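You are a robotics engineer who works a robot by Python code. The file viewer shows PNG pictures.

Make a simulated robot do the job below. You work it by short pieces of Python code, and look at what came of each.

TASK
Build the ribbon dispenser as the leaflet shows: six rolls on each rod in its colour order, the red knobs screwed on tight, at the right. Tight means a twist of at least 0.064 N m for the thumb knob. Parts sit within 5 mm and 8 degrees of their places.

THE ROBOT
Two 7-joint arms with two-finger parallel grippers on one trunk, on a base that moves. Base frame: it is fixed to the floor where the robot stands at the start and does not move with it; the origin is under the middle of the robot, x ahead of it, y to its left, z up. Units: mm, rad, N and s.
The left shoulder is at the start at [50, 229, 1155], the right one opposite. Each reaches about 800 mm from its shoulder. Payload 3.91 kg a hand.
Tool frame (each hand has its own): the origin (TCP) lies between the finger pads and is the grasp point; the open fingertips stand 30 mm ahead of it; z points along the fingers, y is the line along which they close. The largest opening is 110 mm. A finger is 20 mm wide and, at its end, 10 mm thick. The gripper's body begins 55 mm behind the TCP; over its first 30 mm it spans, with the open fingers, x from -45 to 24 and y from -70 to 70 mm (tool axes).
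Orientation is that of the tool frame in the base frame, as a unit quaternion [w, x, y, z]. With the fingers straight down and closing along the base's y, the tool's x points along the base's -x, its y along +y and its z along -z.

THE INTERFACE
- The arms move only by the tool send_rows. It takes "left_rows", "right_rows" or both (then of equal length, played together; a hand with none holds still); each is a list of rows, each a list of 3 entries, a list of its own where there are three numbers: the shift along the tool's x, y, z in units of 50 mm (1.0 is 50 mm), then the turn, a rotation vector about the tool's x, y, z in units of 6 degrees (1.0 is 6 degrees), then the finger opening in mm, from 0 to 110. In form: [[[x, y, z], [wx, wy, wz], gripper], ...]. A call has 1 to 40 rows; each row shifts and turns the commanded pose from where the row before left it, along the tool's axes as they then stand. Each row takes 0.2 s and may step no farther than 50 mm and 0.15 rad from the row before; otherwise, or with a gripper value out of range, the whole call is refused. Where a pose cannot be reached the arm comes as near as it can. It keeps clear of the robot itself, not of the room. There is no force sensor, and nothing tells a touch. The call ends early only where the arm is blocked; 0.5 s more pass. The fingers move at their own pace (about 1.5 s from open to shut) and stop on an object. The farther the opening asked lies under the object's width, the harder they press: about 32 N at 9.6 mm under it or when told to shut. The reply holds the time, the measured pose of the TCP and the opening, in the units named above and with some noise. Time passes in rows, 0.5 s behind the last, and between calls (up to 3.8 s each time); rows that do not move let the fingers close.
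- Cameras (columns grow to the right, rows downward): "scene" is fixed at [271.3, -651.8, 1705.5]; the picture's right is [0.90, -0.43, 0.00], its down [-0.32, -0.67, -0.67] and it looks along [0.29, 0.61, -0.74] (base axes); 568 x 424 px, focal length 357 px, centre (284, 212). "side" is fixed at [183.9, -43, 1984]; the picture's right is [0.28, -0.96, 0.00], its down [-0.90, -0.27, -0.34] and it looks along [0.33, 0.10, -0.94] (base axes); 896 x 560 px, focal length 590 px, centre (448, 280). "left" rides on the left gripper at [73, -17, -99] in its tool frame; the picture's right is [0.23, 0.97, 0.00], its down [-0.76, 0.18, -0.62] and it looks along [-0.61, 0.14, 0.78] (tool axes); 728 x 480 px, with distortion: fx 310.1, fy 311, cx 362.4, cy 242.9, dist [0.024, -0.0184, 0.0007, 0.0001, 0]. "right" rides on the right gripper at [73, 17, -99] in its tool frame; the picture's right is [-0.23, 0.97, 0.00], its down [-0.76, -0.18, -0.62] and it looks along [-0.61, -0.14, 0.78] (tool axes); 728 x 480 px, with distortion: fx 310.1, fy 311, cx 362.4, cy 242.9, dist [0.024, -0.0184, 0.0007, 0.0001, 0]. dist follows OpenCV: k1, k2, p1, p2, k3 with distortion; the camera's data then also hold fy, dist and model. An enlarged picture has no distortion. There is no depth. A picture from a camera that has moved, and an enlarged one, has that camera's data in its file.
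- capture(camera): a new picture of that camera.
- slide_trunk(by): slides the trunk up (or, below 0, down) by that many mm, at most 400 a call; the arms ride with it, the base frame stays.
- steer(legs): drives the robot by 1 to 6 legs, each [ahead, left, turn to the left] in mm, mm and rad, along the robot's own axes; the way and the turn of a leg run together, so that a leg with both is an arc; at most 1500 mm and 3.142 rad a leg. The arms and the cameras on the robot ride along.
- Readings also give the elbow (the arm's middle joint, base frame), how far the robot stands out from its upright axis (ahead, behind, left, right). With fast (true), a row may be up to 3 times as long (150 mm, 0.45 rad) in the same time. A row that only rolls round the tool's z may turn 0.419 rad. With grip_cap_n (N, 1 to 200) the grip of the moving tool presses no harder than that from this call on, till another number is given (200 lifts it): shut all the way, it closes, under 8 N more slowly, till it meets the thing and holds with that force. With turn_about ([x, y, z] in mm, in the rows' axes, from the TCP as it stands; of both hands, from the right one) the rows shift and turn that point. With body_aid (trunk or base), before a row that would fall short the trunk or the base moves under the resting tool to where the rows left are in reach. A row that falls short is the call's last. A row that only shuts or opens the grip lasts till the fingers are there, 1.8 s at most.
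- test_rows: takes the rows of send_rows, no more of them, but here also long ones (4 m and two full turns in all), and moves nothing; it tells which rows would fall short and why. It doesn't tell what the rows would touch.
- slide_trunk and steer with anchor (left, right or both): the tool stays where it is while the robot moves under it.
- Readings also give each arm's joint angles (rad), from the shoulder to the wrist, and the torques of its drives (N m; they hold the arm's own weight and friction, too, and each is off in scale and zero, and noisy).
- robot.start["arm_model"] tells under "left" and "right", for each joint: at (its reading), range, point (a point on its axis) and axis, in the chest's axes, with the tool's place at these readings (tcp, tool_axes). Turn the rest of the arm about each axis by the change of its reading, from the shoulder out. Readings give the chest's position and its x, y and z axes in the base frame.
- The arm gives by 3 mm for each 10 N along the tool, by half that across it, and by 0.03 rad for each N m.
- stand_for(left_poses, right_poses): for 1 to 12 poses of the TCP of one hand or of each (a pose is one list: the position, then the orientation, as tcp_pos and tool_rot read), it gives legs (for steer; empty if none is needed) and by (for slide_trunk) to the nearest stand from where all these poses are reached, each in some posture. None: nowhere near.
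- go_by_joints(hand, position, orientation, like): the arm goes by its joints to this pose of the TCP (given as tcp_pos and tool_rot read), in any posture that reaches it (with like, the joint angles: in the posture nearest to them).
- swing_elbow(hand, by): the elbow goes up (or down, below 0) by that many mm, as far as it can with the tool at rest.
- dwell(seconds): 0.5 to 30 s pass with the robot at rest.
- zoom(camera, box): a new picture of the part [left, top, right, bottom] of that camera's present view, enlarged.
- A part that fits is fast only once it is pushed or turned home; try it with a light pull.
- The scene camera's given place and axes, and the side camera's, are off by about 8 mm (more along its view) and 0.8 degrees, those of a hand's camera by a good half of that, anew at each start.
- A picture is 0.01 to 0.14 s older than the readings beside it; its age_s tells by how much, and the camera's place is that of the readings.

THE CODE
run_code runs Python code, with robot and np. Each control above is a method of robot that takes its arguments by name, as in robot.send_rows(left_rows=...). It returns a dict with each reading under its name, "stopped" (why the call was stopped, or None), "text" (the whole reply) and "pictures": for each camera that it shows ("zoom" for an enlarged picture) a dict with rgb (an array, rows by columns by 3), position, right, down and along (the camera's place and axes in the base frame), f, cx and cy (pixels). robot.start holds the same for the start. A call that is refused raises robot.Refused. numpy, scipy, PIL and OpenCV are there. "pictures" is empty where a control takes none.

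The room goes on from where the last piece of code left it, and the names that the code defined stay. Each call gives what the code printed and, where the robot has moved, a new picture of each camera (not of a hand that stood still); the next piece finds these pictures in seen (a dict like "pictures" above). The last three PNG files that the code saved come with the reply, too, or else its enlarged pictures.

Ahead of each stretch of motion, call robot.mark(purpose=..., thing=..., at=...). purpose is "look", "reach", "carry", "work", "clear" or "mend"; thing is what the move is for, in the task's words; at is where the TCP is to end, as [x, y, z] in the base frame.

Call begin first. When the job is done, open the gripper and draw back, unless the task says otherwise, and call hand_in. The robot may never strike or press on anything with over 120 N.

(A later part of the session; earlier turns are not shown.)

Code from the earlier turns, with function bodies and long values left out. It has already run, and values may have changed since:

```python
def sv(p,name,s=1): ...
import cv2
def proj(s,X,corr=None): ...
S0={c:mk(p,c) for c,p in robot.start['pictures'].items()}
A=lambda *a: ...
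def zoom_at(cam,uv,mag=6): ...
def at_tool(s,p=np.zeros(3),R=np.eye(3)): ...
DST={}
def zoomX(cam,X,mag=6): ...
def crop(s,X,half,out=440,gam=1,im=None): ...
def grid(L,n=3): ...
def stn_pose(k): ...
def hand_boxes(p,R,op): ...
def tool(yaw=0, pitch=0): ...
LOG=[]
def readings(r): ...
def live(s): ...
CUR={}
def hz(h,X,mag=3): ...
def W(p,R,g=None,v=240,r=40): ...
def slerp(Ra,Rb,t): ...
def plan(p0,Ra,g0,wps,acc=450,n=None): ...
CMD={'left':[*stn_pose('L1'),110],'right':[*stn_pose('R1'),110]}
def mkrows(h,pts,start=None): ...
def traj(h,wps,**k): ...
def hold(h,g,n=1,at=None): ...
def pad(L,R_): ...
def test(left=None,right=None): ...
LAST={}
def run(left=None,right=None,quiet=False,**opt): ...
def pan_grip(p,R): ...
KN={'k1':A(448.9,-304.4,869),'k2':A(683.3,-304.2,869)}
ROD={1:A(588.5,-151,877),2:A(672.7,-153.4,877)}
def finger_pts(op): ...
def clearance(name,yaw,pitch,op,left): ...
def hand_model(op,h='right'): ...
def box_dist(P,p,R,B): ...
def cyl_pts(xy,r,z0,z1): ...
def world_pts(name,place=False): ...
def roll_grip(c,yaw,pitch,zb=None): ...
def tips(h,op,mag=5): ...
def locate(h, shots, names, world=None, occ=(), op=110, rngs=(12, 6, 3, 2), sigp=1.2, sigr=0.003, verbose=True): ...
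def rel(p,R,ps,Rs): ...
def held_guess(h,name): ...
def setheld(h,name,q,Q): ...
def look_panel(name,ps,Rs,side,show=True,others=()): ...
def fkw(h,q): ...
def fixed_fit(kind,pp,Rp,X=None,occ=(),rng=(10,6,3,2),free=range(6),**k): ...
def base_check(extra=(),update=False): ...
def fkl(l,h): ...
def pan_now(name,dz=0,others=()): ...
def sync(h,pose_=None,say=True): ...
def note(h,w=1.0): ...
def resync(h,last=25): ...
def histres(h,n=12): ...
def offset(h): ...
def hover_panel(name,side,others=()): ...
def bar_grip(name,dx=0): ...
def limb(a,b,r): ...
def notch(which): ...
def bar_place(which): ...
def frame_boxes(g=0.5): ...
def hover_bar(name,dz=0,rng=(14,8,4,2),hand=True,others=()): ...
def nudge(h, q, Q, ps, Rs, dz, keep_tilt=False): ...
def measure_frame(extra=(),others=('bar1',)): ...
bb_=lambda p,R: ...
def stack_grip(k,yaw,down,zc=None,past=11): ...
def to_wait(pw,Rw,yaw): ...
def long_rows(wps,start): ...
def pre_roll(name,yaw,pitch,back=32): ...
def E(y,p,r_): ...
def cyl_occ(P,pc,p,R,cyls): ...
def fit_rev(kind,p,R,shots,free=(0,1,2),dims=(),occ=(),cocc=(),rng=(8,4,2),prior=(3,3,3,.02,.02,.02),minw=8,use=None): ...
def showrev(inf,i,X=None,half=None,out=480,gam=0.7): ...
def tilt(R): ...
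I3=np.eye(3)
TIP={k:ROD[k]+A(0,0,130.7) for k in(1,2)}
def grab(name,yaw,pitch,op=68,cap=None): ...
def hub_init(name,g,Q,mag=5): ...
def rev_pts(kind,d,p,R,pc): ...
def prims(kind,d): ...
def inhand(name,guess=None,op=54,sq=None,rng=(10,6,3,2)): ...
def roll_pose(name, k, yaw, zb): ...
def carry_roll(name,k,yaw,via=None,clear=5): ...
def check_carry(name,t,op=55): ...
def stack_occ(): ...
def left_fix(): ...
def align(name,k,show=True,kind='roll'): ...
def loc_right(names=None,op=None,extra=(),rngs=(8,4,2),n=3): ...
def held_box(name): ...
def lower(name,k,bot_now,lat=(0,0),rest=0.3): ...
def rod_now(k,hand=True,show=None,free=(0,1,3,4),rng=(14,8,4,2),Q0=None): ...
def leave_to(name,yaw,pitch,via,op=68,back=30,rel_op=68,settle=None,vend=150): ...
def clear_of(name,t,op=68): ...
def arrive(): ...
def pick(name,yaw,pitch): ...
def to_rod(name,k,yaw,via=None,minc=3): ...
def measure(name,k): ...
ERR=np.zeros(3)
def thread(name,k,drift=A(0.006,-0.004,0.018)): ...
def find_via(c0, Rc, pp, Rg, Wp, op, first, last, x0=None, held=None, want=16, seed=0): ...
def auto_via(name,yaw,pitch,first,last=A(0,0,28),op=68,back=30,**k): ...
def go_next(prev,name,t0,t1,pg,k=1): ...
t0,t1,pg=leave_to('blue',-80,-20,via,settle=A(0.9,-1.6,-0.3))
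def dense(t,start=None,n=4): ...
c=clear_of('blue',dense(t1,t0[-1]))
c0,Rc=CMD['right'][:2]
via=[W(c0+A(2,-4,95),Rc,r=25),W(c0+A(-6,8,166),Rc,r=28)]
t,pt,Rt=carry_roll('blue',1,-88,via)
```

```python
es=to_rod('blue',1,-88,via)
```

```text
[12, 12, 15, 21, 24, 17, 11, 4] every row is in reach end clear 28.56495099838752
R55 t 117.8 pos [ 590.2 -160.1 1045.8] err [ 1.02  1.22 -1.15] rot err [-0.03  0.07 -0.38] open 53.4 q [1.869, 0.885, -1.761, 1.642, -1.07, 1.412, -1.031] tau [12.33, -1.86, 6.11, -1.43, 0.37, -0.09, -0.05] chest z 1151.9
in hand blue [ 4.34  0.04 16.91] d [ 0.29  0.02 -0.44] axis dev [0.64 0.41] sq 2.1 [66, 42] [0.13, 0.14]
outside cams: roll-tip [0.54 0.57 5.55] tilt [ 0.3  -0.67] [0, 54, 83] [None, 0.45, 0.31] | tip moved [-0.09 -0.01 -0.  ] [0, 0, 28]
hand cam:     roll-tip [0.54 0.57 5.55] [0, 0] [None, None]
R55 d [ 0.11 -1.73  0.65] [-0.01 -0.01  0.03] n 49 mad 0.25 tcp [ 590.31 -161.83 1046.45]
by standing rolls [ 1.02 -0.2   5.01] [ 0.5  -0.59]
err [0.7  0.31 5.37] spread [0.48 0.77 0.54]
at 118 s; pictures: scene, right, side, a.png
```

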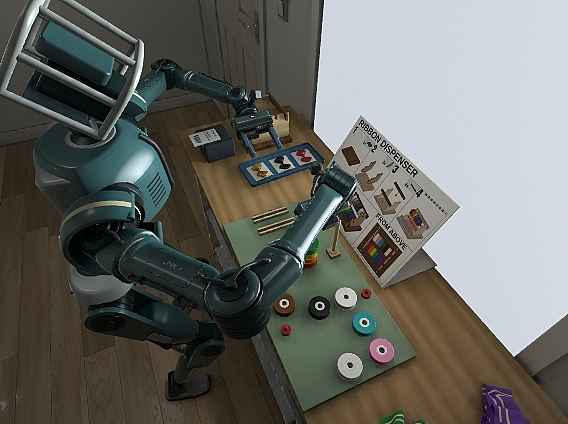

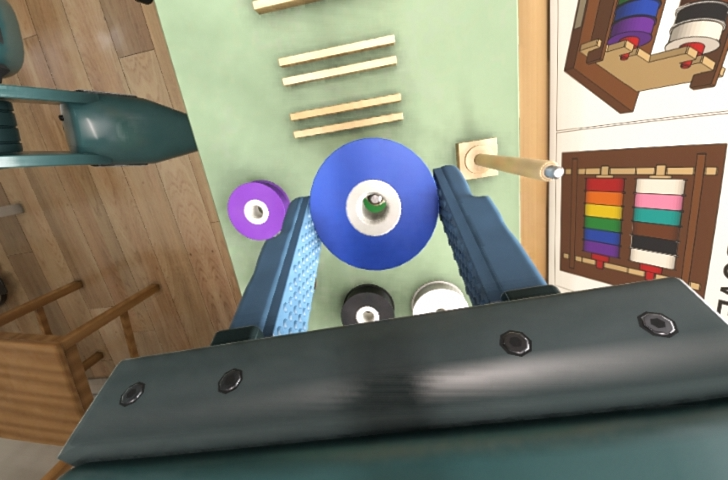

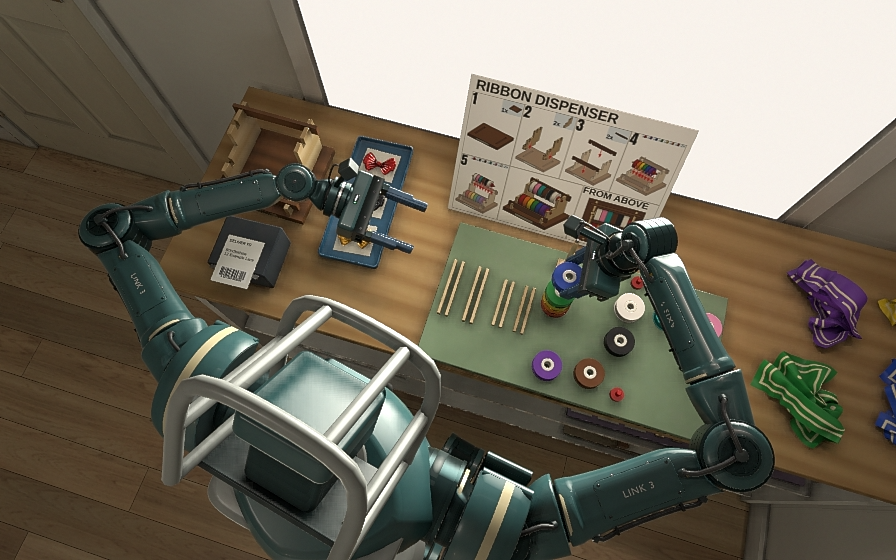

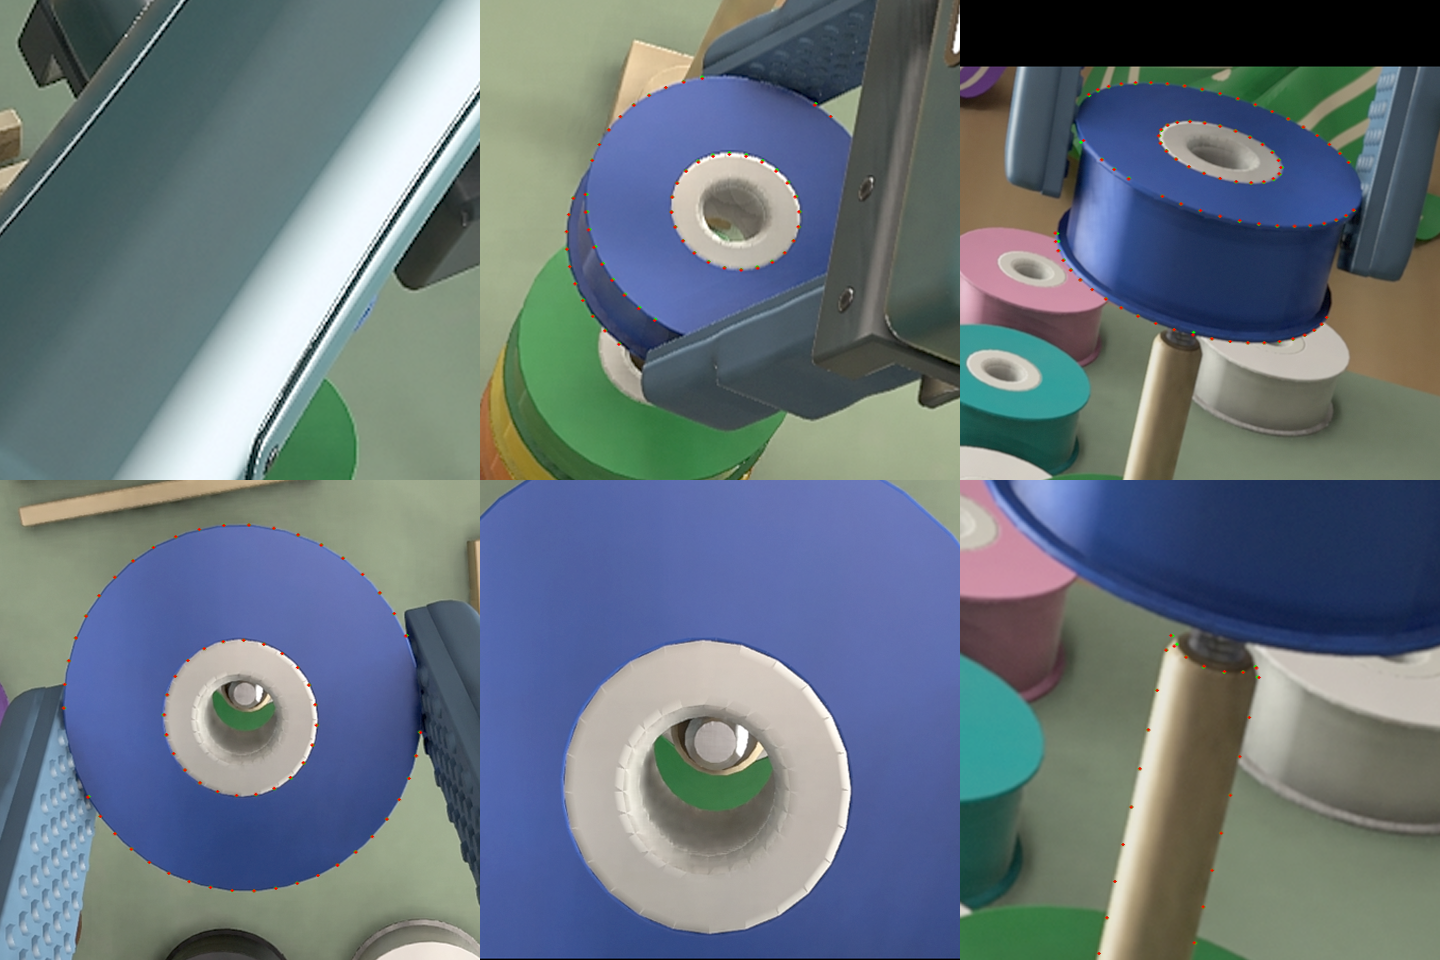

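```python
q=thread('blue',1,drift=A(-0.006,0.008,0.008))
c0,Rc=CMD['right'][:2]
for yaw in(-80,-90,-100,-110,-120):
    pg,Rg,pp=pre_roll('purple',yaw,0,30); Wp=world_pts('purple')
    print(yaw,[round(float(box_dist(Wp,pg+A(0,0,z),Rg,hand_model(68)).min()),1) for z in(0,15,30,60,90,120,150)])
```

```text
R56 t 119.3 pos [ 589.8 -163.9  990.8] err [ 0.62 -1.81 -0.04] rot err [-0.11  0.09 -0.05] open 53.4 q [1.766, 0.899, -1.789, 1.665, -1.138, 1.312, -1.061] tau [13.0, -0.75, 6.08, -0.61, 0.19, -0.23, 0.01] chest z 1151.9
in hand blue [ 4.31  0.05 16.93] d [-0.03  0.01  0.01] axis dev [0.16 0.14] sq 2.1 [66, 42] [0.12, 0.15]
roll over its place [ 0.21 -2.2   0.1 ] [ 0.46 -0.76] [0, 54, 79] [None, 0.4, 0.31]
-80 [25.2, 25.2, 25.2, 39.5, 45.2, 51.4, 61.9]
-90 [24.8, 24.8, 24.8, 39.2, 44.9, 51.1, 61.7]
-100 [21.7, 21.7, 21.7, 37.3, 44.9, 50.8, 61.4]
-110 [23.0, 23.0, 23.0, 38.1, 47.4, 52.5, 62.8]
-120 [27.7, 28.6, 29.1, 42.1, 52.1, 56.2, 65.9]
at 119 s; pictures: scene, right, side, b.png
```

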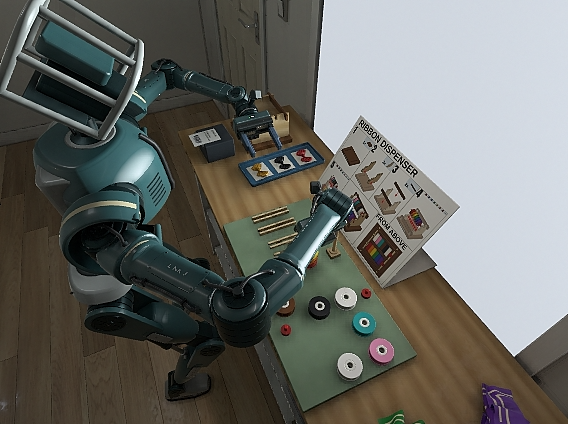

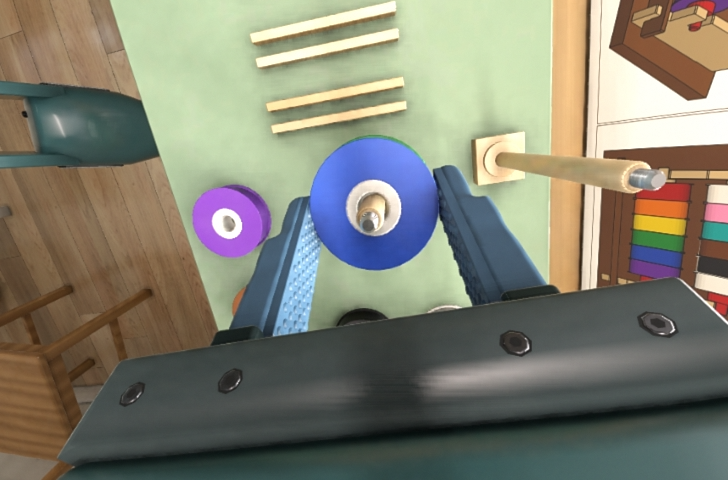

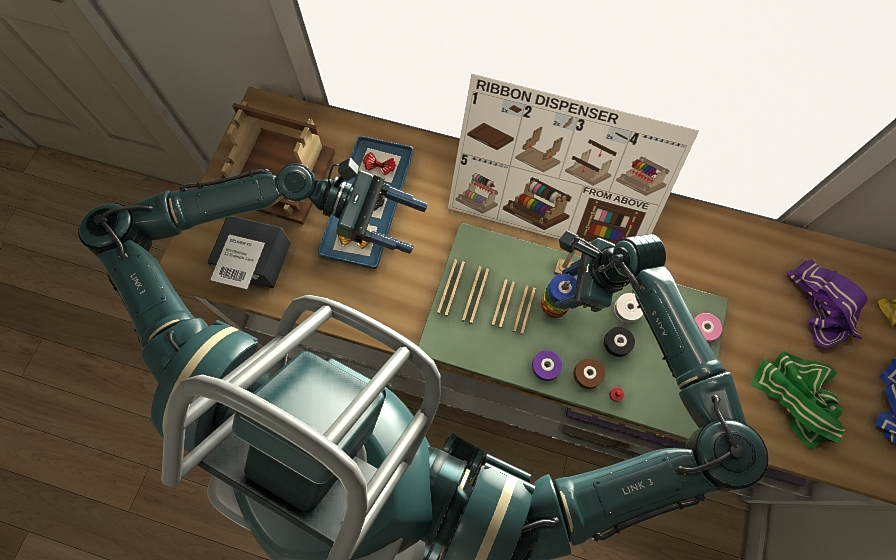

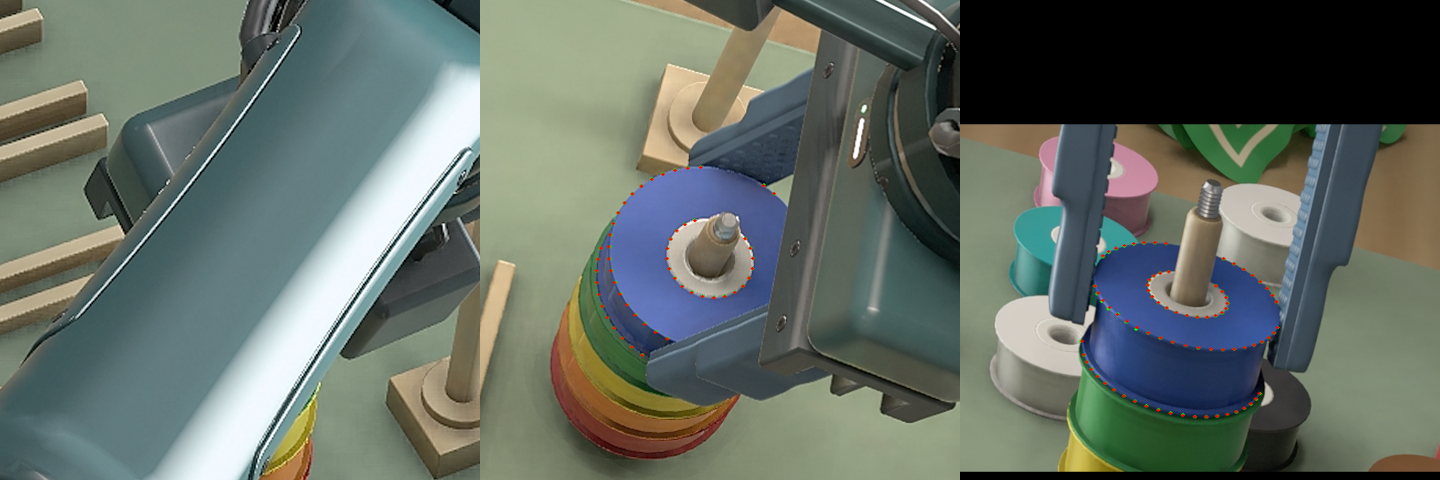

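```python
pg,Rg,pp=pre_roll('purple',-100,-20,30); Wp=world_pts('purple')
print([round(float(box_dist(Wp,pg+A(0,0,z),Rg,hand_model(68)).min()),1) for z in(0,15,30,60,90,120,150)])
via=auto_via('purple',-100,-20,A(0,-10,24))
t0,t1,pg=leave_to('purple',-100,-20,via,settle=A(0,1.5,0))
c=clear_of('purple',dense(t1,t0[-1])); print(c); print([p.round(0).tolist() for p,_,_ in t1]); tx=test(right=t0+t1); print(tx)
assert min(c[7:])>12 and 'every' in tx
go_next('blue','purple',t0,t1,pg,1)
```

```text
[33.4, 33.4, 34.0, 47.1, 47.5, 51.0, 64.8]
[([589.0, -172.0, 1015.0], 0.0), ([587.0, -192.0, 1046.0], 0.26), ([511.0, -196.0, 1015.0], 0.64), ([465.0, -171.0, 950.0], 1.0)]
[5, 5, 5, 5, 5, 8, 12, 17, 20, 22, 20, 22, 18, 19, 21, 18, 13, 14, 20, 26, 30, 34, 38, 42, 43, 41, 38, 36, 35, 35, 34, 34]
[[589.0, -164.0, 998.0], [589.0, -176.0, 1021.0], [568.0, -193.0, 1038.0], [525.0, -194.0, 1019.0], [492.0, -186.0, 989.0], [470.0, -174.0, 955.0], [465.0, -171.0, 931.0], [465.0, -171.0, 922.0]]
every row is in reach
R58 t 122.0 pos [ 465.2 -171.3  922.8] err [-0.   -0.08  0.34] rot err [ 0.11  0.11 -0.02] open 68.6 q [1.735, 1.271, -1.948, 2.197, -1.433, 1.087, -0.7] tau [7.8, -1.72, 5.07, 0.38, 0.09, -0.3, -0.04] chest z 1154.5
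R58 d [-0.2  -0.42  2.1 ] [0.01 0.03 0.  ] n 58 mad 0.21 tcp [ 465.   -171.72  924.9 ]
offset [-0.2  -0.5   2.44]
rod 1 tip off [-0.48 -0.05 -0.  ] tilt [-0.13 -0.05] [38, 36, 34] [0.4, 0.21, 0.26]
at 122 s; pictures: scene, right, side, c.png
```

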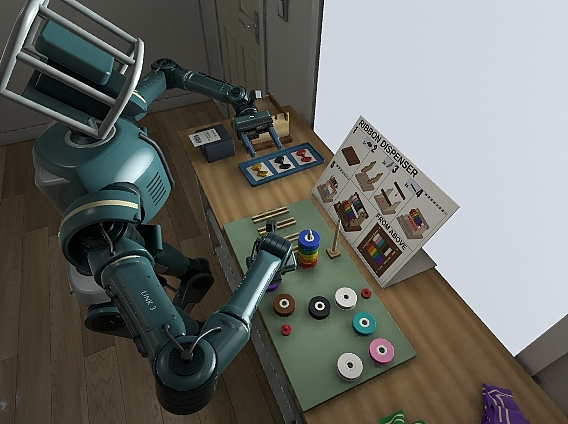

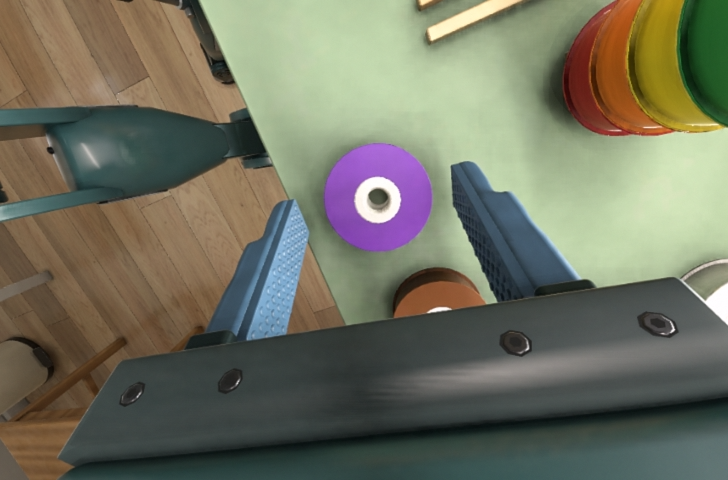

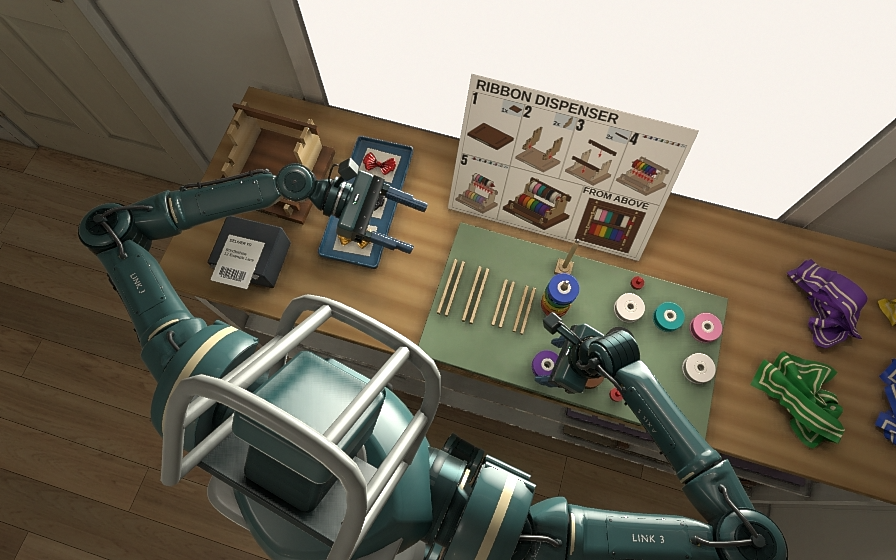

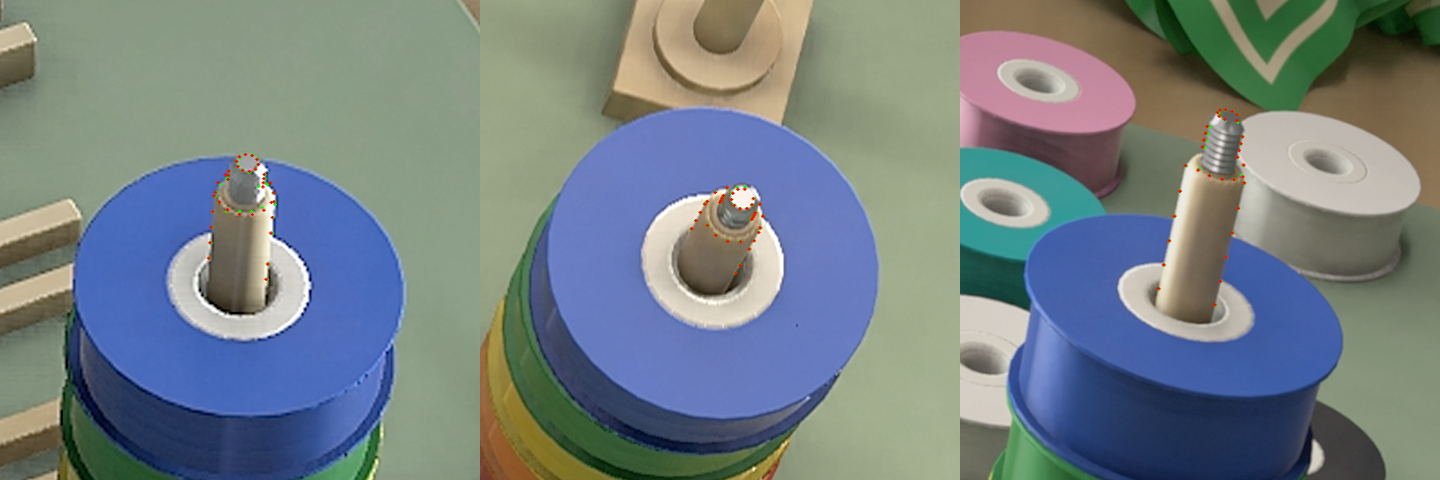

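```python
DST[CUR['right']][2]-=1.0
pick('purple',-100,-20)
c0,Rc=CMD['right'][:2]
via=[W(c0+A(38,0,150),Rc,r=60)]
t,pt,Rt=carry_roll('purple',1,-100,via); c=check_carry('purple',dense(t,tuple(CMD['right']),3)); print(c); print([p.round(0).tolist() for p,_,_ in t])
assert min(c[:-3])>=8
es=to_rod('purple',1,-100,via)
```

```text
offset [-0.2  -0.5   1.44]
R59 t 124.4 pos [ 464.8 -170.7  890.2] err [-0.61  0.02 -0.82] rot err [0.04 0.02 0.03] open 54.2 q [1.658, 1.244, -1.976, 2.171, -1.501, 1.012, -0.702] tau [8.29, -0.06, 5.0, 1.06, 0.15, -0.12, -0.08] chest z 1154.5
in hand purple [ 0.66  0.05 15.88] d [-1.12  0.05  0.77] axis dev [-0.86 -0.36] sq 1.5 [71, 43] [0.21, 0.21]
[24, 24, 24, 24, 24, 27, 34, 44, 41, 36, 33, 29, 26, 29, 22, 15, 10, 12, 12, 12, 12, 9, 7, 4]
[[465.0, -171.0, 900.0], [466.0, -171.0, 925.0], [477.0, -171.0, 965.0], [493.0, -171.0, 1009.0], [523.0, -167.0, 1043.0], [563.0, -161.0, 1055.0], [586.0, -158.0, 1055.0], [588.0, -158.0, 1047.0]]
[24, 27, 41, 29, 22, 12, 12, 4] every row is in reach end clear 28.470373380902956
R60 t 126.4 pos [ 584.9 -157.5 1047.1] err [-2.74  0.12  0.33] rot err [-0.2   0.06  0.18] open 53.7 q [1.881, 0.927, -1.763, 1.728, -1.121, 1.346, -0.791] tau [12.15, -1.29, 5.62, -1.06, 0.12, -0.35, 0.03] chest z 1154.2
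in hand purple [ 0.86  0.   15.58] d [ 0.2  -0.05 -0.3 ] axis dev [0.08 0.55] sq 1.8 [70, 43] [0.18, 0.17]
outside cams: roll-tip [-2.95  0.25  6.95] tilt [ 0.29 -0.67] [0, 43, 85] [None, 0.59, 0.26] | tip moved [ 0.03 -0.12 -0.  ] [0, 0, 22]
hand cam:     roll-tip [-2.95  0.25  6.95] [0, 0] [None, None]
nothing in view
err [-2.95  0.25  6.95] spread [0. 0. 0.]
at 126 s; pictures: scene, right, side, a.png
```

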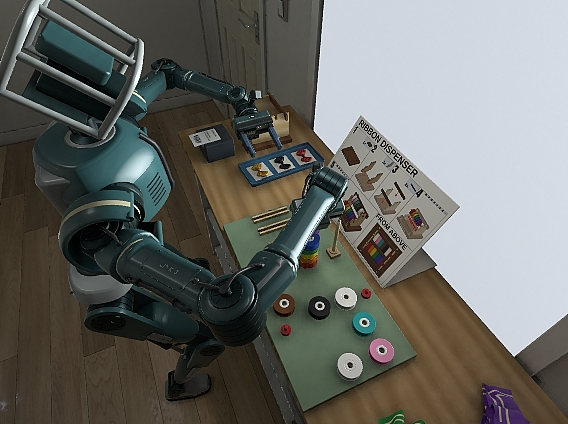

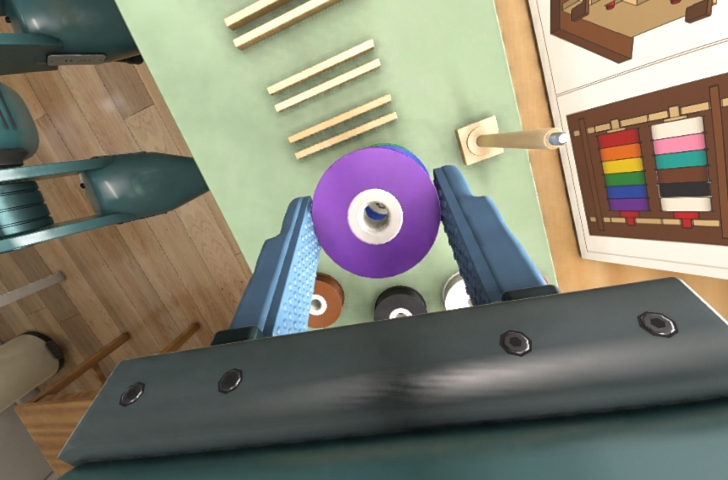

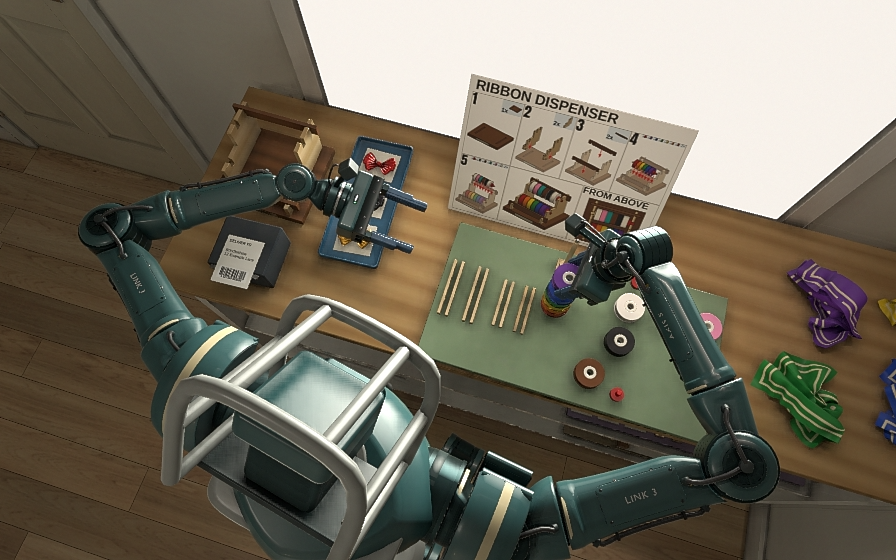

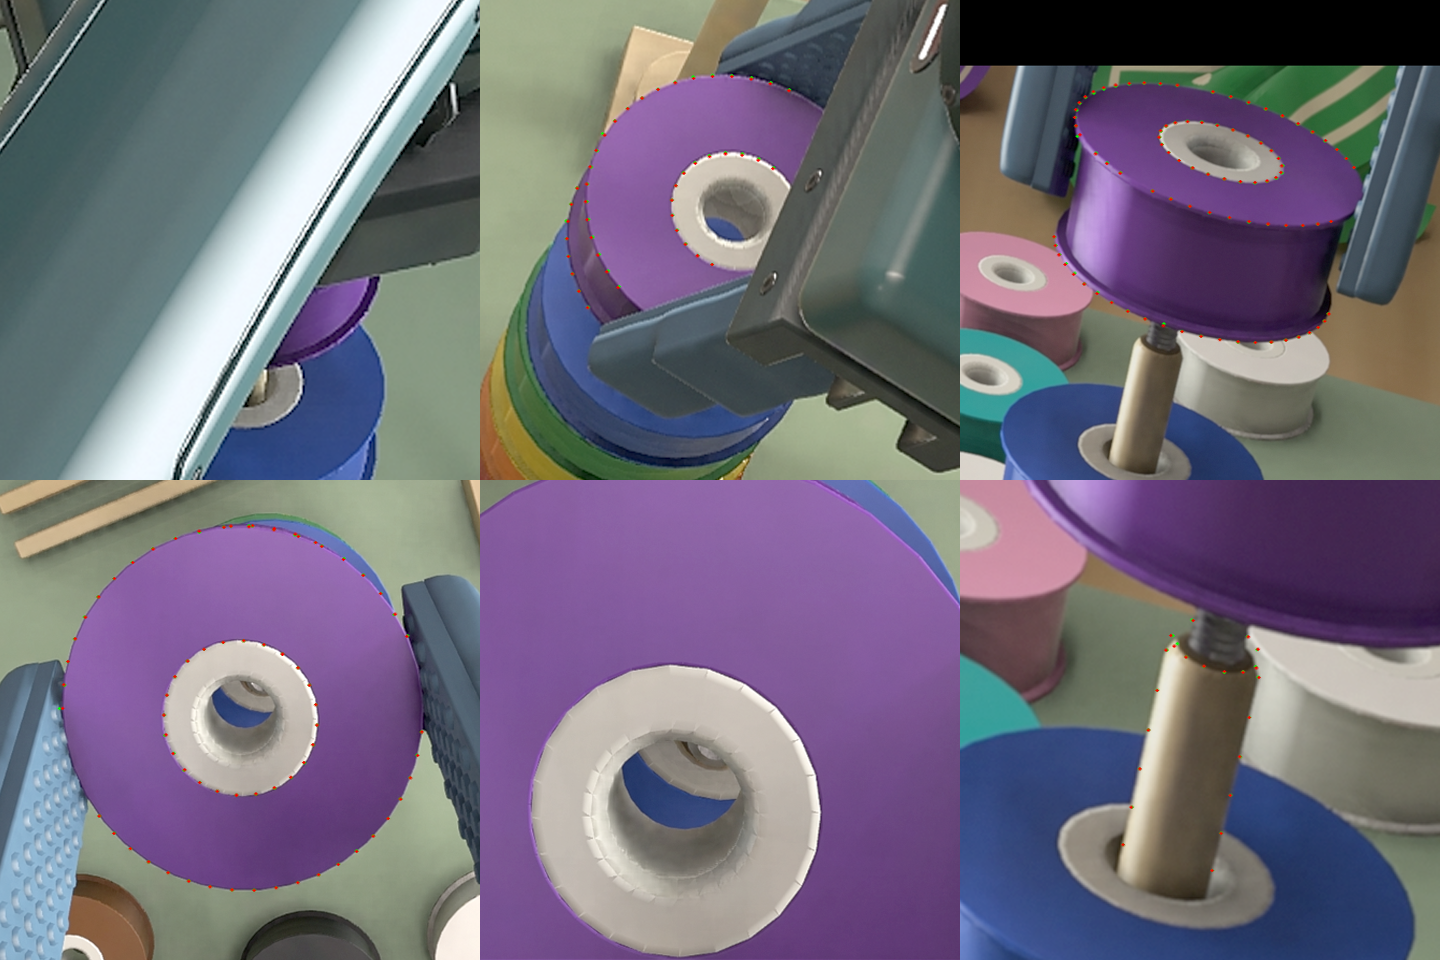

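```python
ERR[0]*=0.9
q=thread('purple',1,drift=A(0,0,0.008))
```

```text
R61 t 127.7 pos [ 589.4 -157.4 1009.7] err [-1.37  0.41  0.38] rot err [-0.13  0.01  0.  ] open 53.7 q [1.808, 0.922, -1.784, 1.73, -1.171, 1.274, -0.806] tau [11.46, -1.92, 5.44, -1.05, 0.05, -0.22, -0.05] chest z 1154.3
in hand purple [ 1.12  0.03 15.28] d [ 0.26  0.03 -0.3 ] axis dev [-0.18 -0.06] sq 1.9 [70, 42] [0.13, 0.09]
roll over its place [ 1.38  0.61 -1.23] [0.2  0.11] [0, 42, 73] [None, 0.35, 0.27]
at 128 s; pictures: scene, right, side, b.png
```

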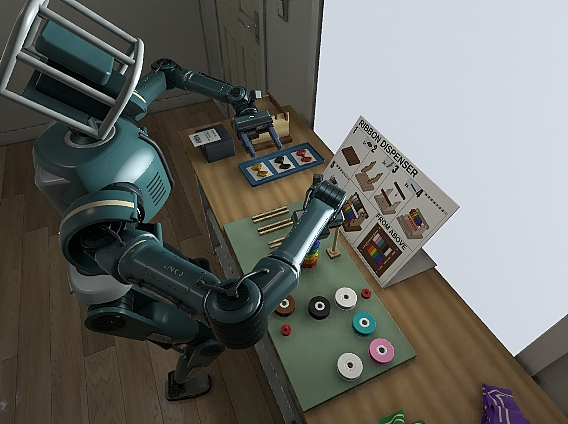

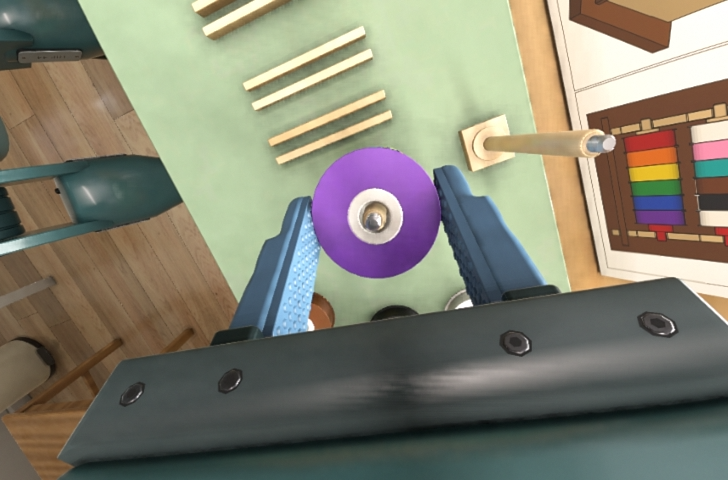

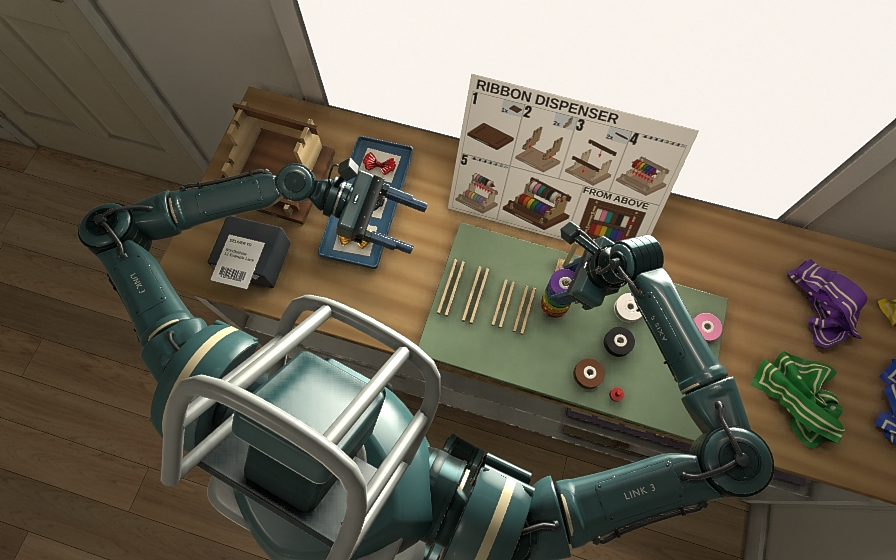

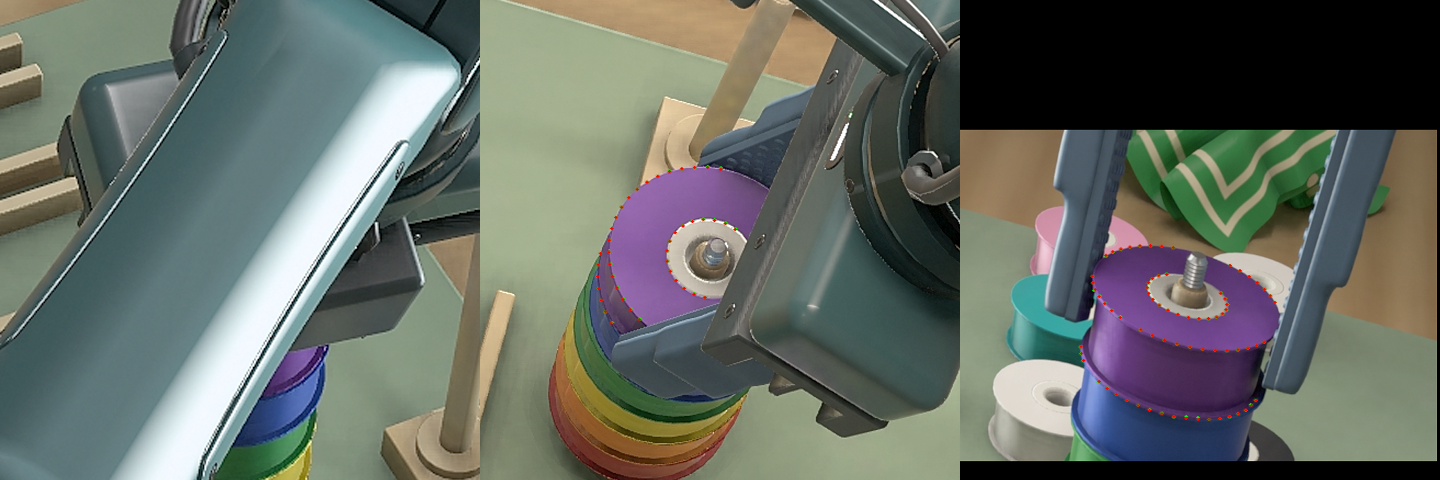

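```python
def tau(h='right',n=20):
    T=[];Q=[];ts=[]
    for i in range(n):
        r=robot.capture(camera='scene')
        try: r2=readings(r)
        except Exception as e: r2=r
        T.append(r2.get(h+'_joint torques')); Q.append(r2.get(h+'_joint angles')); ts.append(r2.get('t'))
    return T,Q,ts,r
T,Q,ts,r=tau(n=5); print(T,ts); print(r['text'])
sv(grid([crop(zoomX('scene',KN['k1'])['rgb'],(284,212),60) if False else zoomX('scene',KN['k1'])['rgb'], zoomX('scene',ROD[2])['rgb']]),'a.png') if False else None
```

```text
[None, None, None, None, None] [None, None, None, None, None]
taken
at 128 s; pictures: none, as the robot has not moved
```

```python
r=robot.test_rows(right_rows=[[[0,0,0],[0,0,0],0]]); print({k:v for k,v in r.items() if k!='pictures'})
print(LAST['text'])
print([ (round(l['t']),l['right_joint torques'][6], l['left_joint torques'][6]) for l in LOG if 'right_joint torques' in l and 'left_joint torques' in l][-40:])
ims=[]
for cam,X in(('scene',KN['k1']),('side',KN['k1']),('scene',ROD[2]),('side',ROD[2])):
    s=zoomX(cam,X); u=proj(s,X); h=110
    im=s['rgb']; x0=int(np.clip(u[0]-h,0,im.shape[1]-2*h)); y0=int(np.clip(u[1]-h,0,im.shape[0]-2*h)); ims.append(cv2.resize(im[y0:y0+2*h,x0:x0+2*h],(480,480),interpolation=cv2.INTER_CUBIC))
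for h_,X in(('left',ROD[2]),('right',ROD[2])):
    s=live(hz(h_,X,6)); u=proj(s,X); h=150
    im=s['rgb']; x0=int(np.clip(u[0]-h,0,im.shape[1]-2*h)); y0=int(np.clip(u[1]-h,0,im.shape[0]-2*h)); ims.append(cv2.resize(im[y0:y0+2*h,x0:x0+2*h],(480,480),interpolation=cv2.INTER_CUBIC))
sv(grid(ims),'a.png')
```

```text
{'stopped': None, 'text': 'every row is in reach', 'every row is in reach': ''}
t: 127.7
left_tcp_pos: [592.6, 151.1, 1068.1]
left_tool_rot: [-0.431, -0.56, 0.56, -0.432]
left_opening: 72.2
left_joint angles: [1.33, 1.147, -1.41, 2.023, 2.571, -0.597, 1.95]
left_joint torques: [9.42, 1.17, 6.89, 0.89, 0.5, 0.44, 0.0]
left_elbow: [421.0, 578.9, 1125.5]
right_tcp_pos: [589.4, -157.4, 1009.7]
right_tool_rot: [-0.118, 0.754, 0.632, 0.136]
right_opening: 53.7
right_joint angles: [1.808, 0.922, -1.784, 1.73, -1.171, 1.274, -0.806]
right_joint torques: [11.46, -1.92, 5.44, -1.05, 0.05, -0.22, -0.05]
right_elbow: [328.1, -385.9, 1197.6]
right joints allow a turn about the tool's z of: [4.014, -2.269]
trunk travel left (down, up): [-375.0, 128.0]
robot x, y, heading: [148.7, 111.9, -0.15]
stands out: [530.0, 295.0, 568.0, 531.0]
chest position: [151.7, 111.9, 1154.3]
chest axes: [[0.9883, -0.1527, 0.0003], [0.1527, 0.9883, -0.0001], [-0.0002, 0.0001, 1.0]]
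[(48, -0.02, -0.06), (49, 0.0, 0.04), (50, -0.04, -0.06), (54, -0.02, 0.02), (56, -0.02, 0.02), (61, -0.01, -0.01), (62, -0.04, 0.03), (64, -0.07, 0.09), (65, -0.02, 0.01), (66, -0.05, 0.01), (73, -0.02, 0.07), (75, 0.0, -0.01), (77, -0.08, -0.03), (79, -0.01, -0.03), (80, -0.04, -0.03), (81, -0.06, 0.02), (84, 0.01, -0.04), (86, 0.01, -0.01), (89, -0.05, -0.03), (91, -0.03, -0.03), (91, -0.08, 0.02), (95, -0.09, -0.04), (97, -0.07, -0.02), (99, 0.0, -0.03), (101, 0.0, -0.01), (102, -0.05, -0.01), (104, -0.03, 0.0), (106, 0.02, -0.01), (109, -0.05, 0.0), (111, 0.04, -0.05), (112, 0.01, 0.04), (113, -0.06, 0.01), (116, -0.12, 0.02), (118, -0.05, 0.0), (119, 0.01, 0.02), (120, 0.0, -0.01), (122, -0.04, -0.01), (124, -0.08, 0.0), (126, 0.03, -0.07), (128, -0.05, 0.0)]
at 128 s; pictures: scene, side, a.png
```

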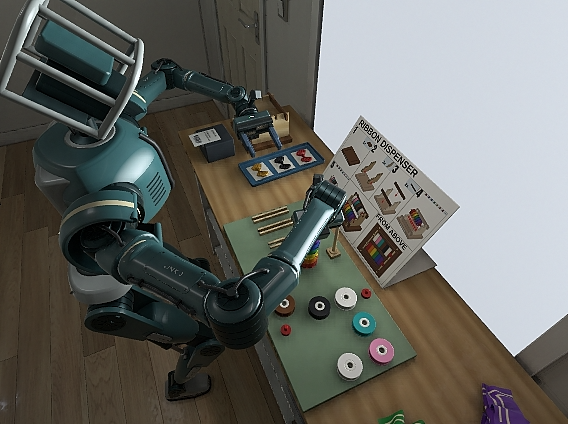

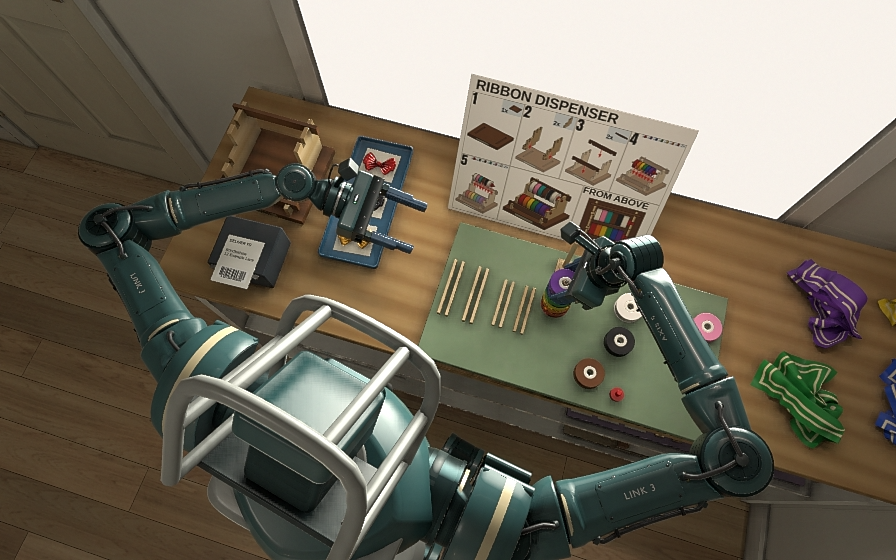

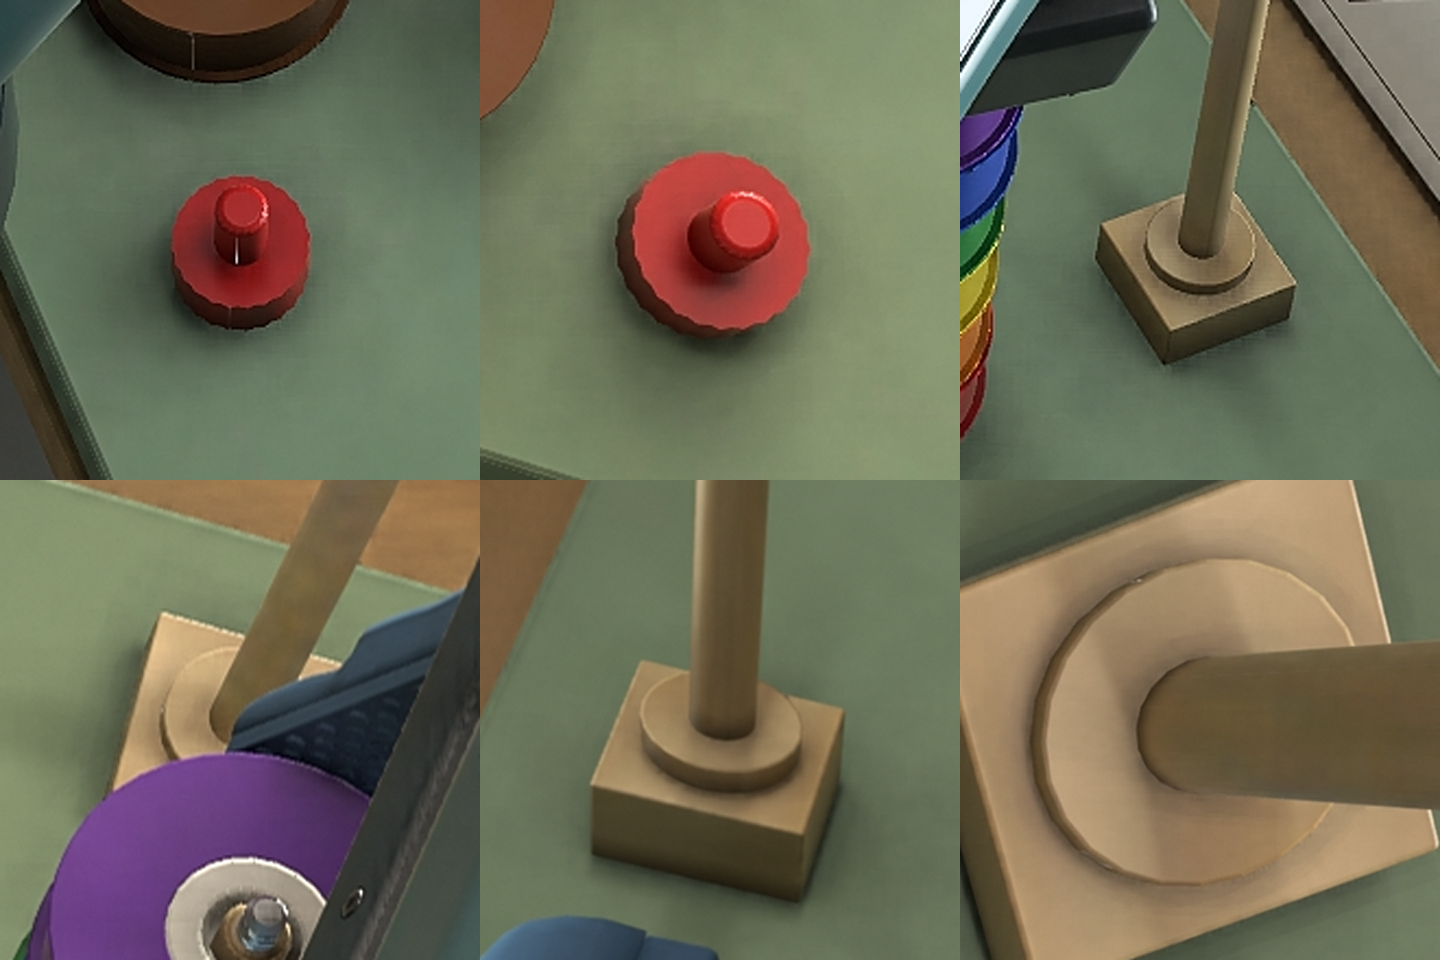

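```python
# knob grip options
for yaw in(-130,-110,-90,-70,-50):
    pg,Rg=roll_grip(KN['k1'],yaw,0); Wp=world_pts('k1')
    print(yaw,pg,[round(float(box_dist(Wp,pg+A(0,0,z),Rg,hand_model(42)).min()),1) for z in(0,15,30,60)])
# turning stroke reach
pt=A(TIP[1][0],TIP[1][1],1036)
c0,Rc=CMD['right'][:2]
for y0 in(30,20,10):
    t=plan(c0,Rc,0,[W(pt,tool(y0,0))],n=12)+[(pt,tool(y,0),0) for y in np.linspace(y0,-325,24)[1:]]
    print(y0,robot.test_rows(right_rows=mkrows('right',t))['text'])
```

```text
-130 [ 449.85 -304.89  890.85] [23.0, 23.0, 25.5, 47.1]
-110 [ 449.85 -304.89  890.85] [29.5, 29.5, 31.5, 50.6]
-90 [ 449.85 -304.89  890.85] [21.7, 21.7, 24.4, 46.5]
-70 [ 449.85 -304.89  890.85] [11.9, 11.9, 16.3, 42.8]
-50 [ 449.85 -304.89  890.85] [4.7, 4.7, 12.1, 41.4]
30 every row is in reach
20 every row is in reach
10 every row is in reach
at 128 s; pictures: scene, side
```

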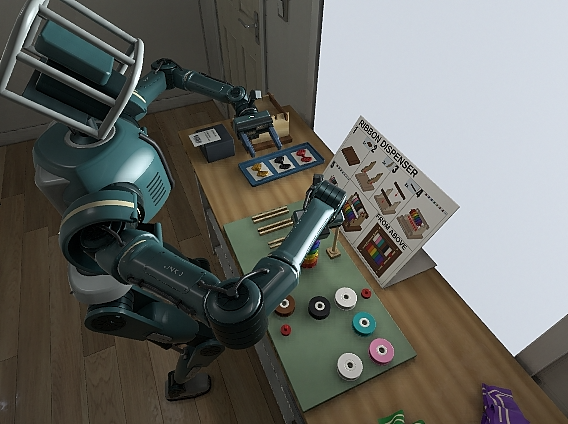

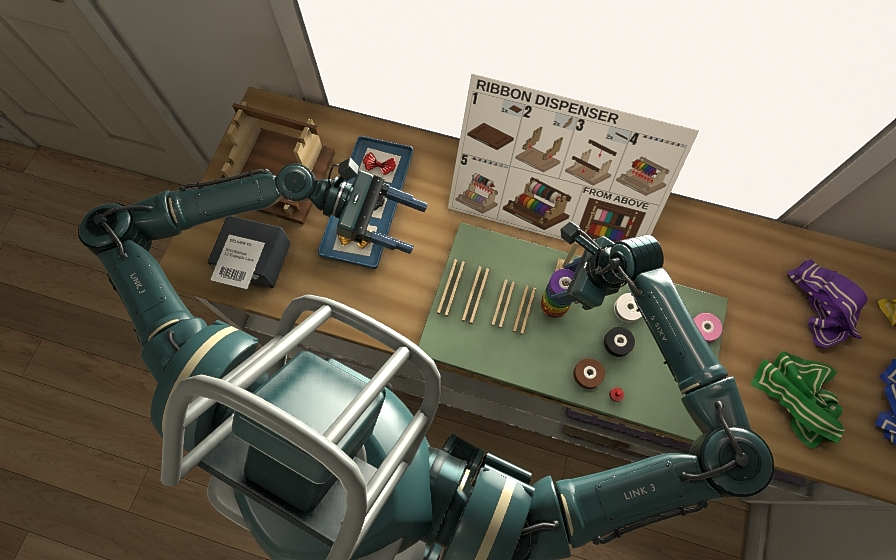

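```python
via=auto_via('k1',-100,0,A(0,-10,24),back=20)
via2=lambda c0,pp:[(p,f,(68 if i<2 else 42),r_) for i,(p,f,g,r_) in enumerate(via(c0,pp))]
t0,t1,pg=leave_to('k1',-100,0,via2,op=42,back=20)
c=clear_of('k1',dense(t1,t0[-1])); print(c); print([(p.round(0).tolist(),g) for p,_,g in t1]); tx=test(right=t0+t1); print(tx)
```

```text
[([591.0, -168.0, 1033.0], 0.0), ([559.0, -228.0, 1062.0], 0.28), ([535.0, -245.0, 1035.0], 0.44), ([450.0, -305.0, 939.0], 1.0)]
[3, 3, 3, 2, 3, 6, 10, 16, 21, 27, 33, 40, 40, 43, 49, 56, 61, 68, 76, 84, 88, 80, 72, 65, 58, 51, 46, 40, 36, 32, 29, 27, 26, 26, 25, 25]
[([591.0, -161.0, 1017.0], 68), ([585.0, -178.0, 1037.0], 68), ([567.0, -213.0, 1055.0], 68), ([539.0, -242.0, 1039.0], 42), ([510.0, -262.0, 1007.0], 42), ([482.0, -282.0, 975.0], 42), ([456.0, -300.0, 945.0], 42), ([450.0, -305.0, 920.0], 42), ([450.0, -305.0, 911.0], 42)]
every row is in reach
at 128 s; pictures: scene, side
```

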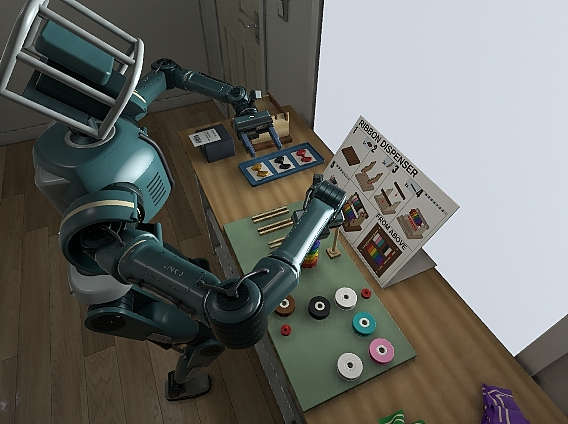

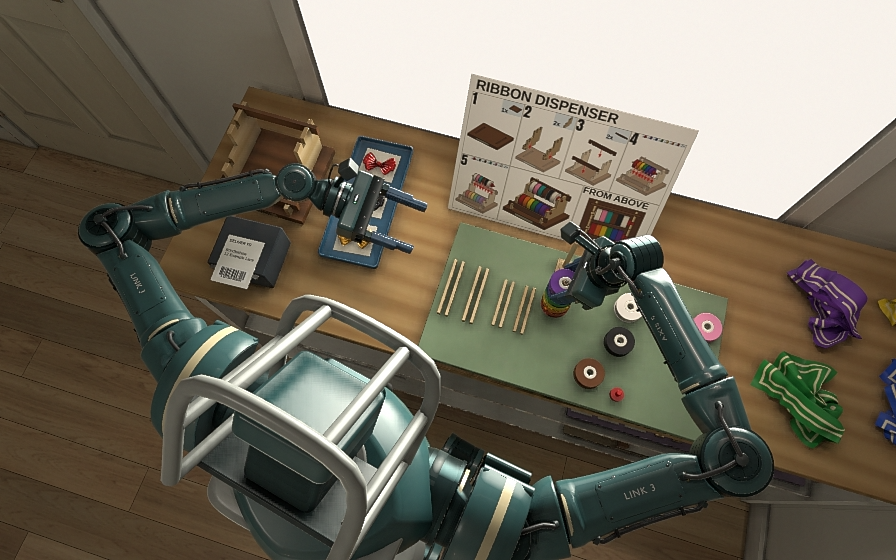

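```python
t0,t1,pg=leave_to('k1',-100,0,via2,op=42,back=20,settle=A(-1,-0.4,0))
go_next('purple','k1',t0,t1,pg,1)
def knob_view(name,op,guess=None,rng=(14,8,4,2),free=(0,1,2)):
    # knob in the right tool's frame, from its camera
    g,Q=guess; s=[at_tool(zoom_at('right',proj(at_tool(S0['right']),g+Q@A(0,0,2)),6))]
    B=hand_boxes(np.zeros(3),I3,op+1)
    q,Q2,d,inf=fit_rev('knob',g,Q,s,free=free,occ=B[:1]+B[2:],rng=rng,prior=(3,3,3,.01,.01,.01))
    print('knob in tool',q,'d',q-g,'axis',np.degrees(Q2[:2,2]),inf['n'],inf['mad']); return q,Q2,inf
p_,R_=stn_pose(CUR['right'])
q,Q,inf=knob_view('k1',42,(R_.T@(KN['k1']-p_),R_.T))
print('knob in base',p_+R_@q-KN['k1'])
sv(showrev(inf,0,half=25,out=640),'a.png')
```

```text
R63 t 131.1 pos [ 450.8 -303.5  909.8] err [ 0.95  1.39 -1.05] rot err [0.   0.   0.02] open 44.5 q [1.82, 1.415, -2.026, 2.093, -1.644, 1.372, -0.876] tau [6.64, -2.27, 5.22, 0.28, 0.0, -0.03, -0.02] chest z 1152.8
R63 d [-1.29  0.02  1.28] [ 0.02 -0.05  0.07] n 91 mad 0.62 tcp [ 449.51 -303.48  911.08]
offset [-0.34  1.41  0.23]
rod 1 tip off [-0.19 -0.11 -0.  ] tilt [-0.06 -0.07] [27, 32, 23] [0.58, 0.38, 0.79]
knob in tool [-1.05  0.37 41.51] d [ 0.3  -0.18 -0.72] axis [0.03 0.05] [86] [0.56]
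knob in base [-0.13  0.33  0.72]
at 131 s; pictures: scene, right, side, c.png, a.png
```

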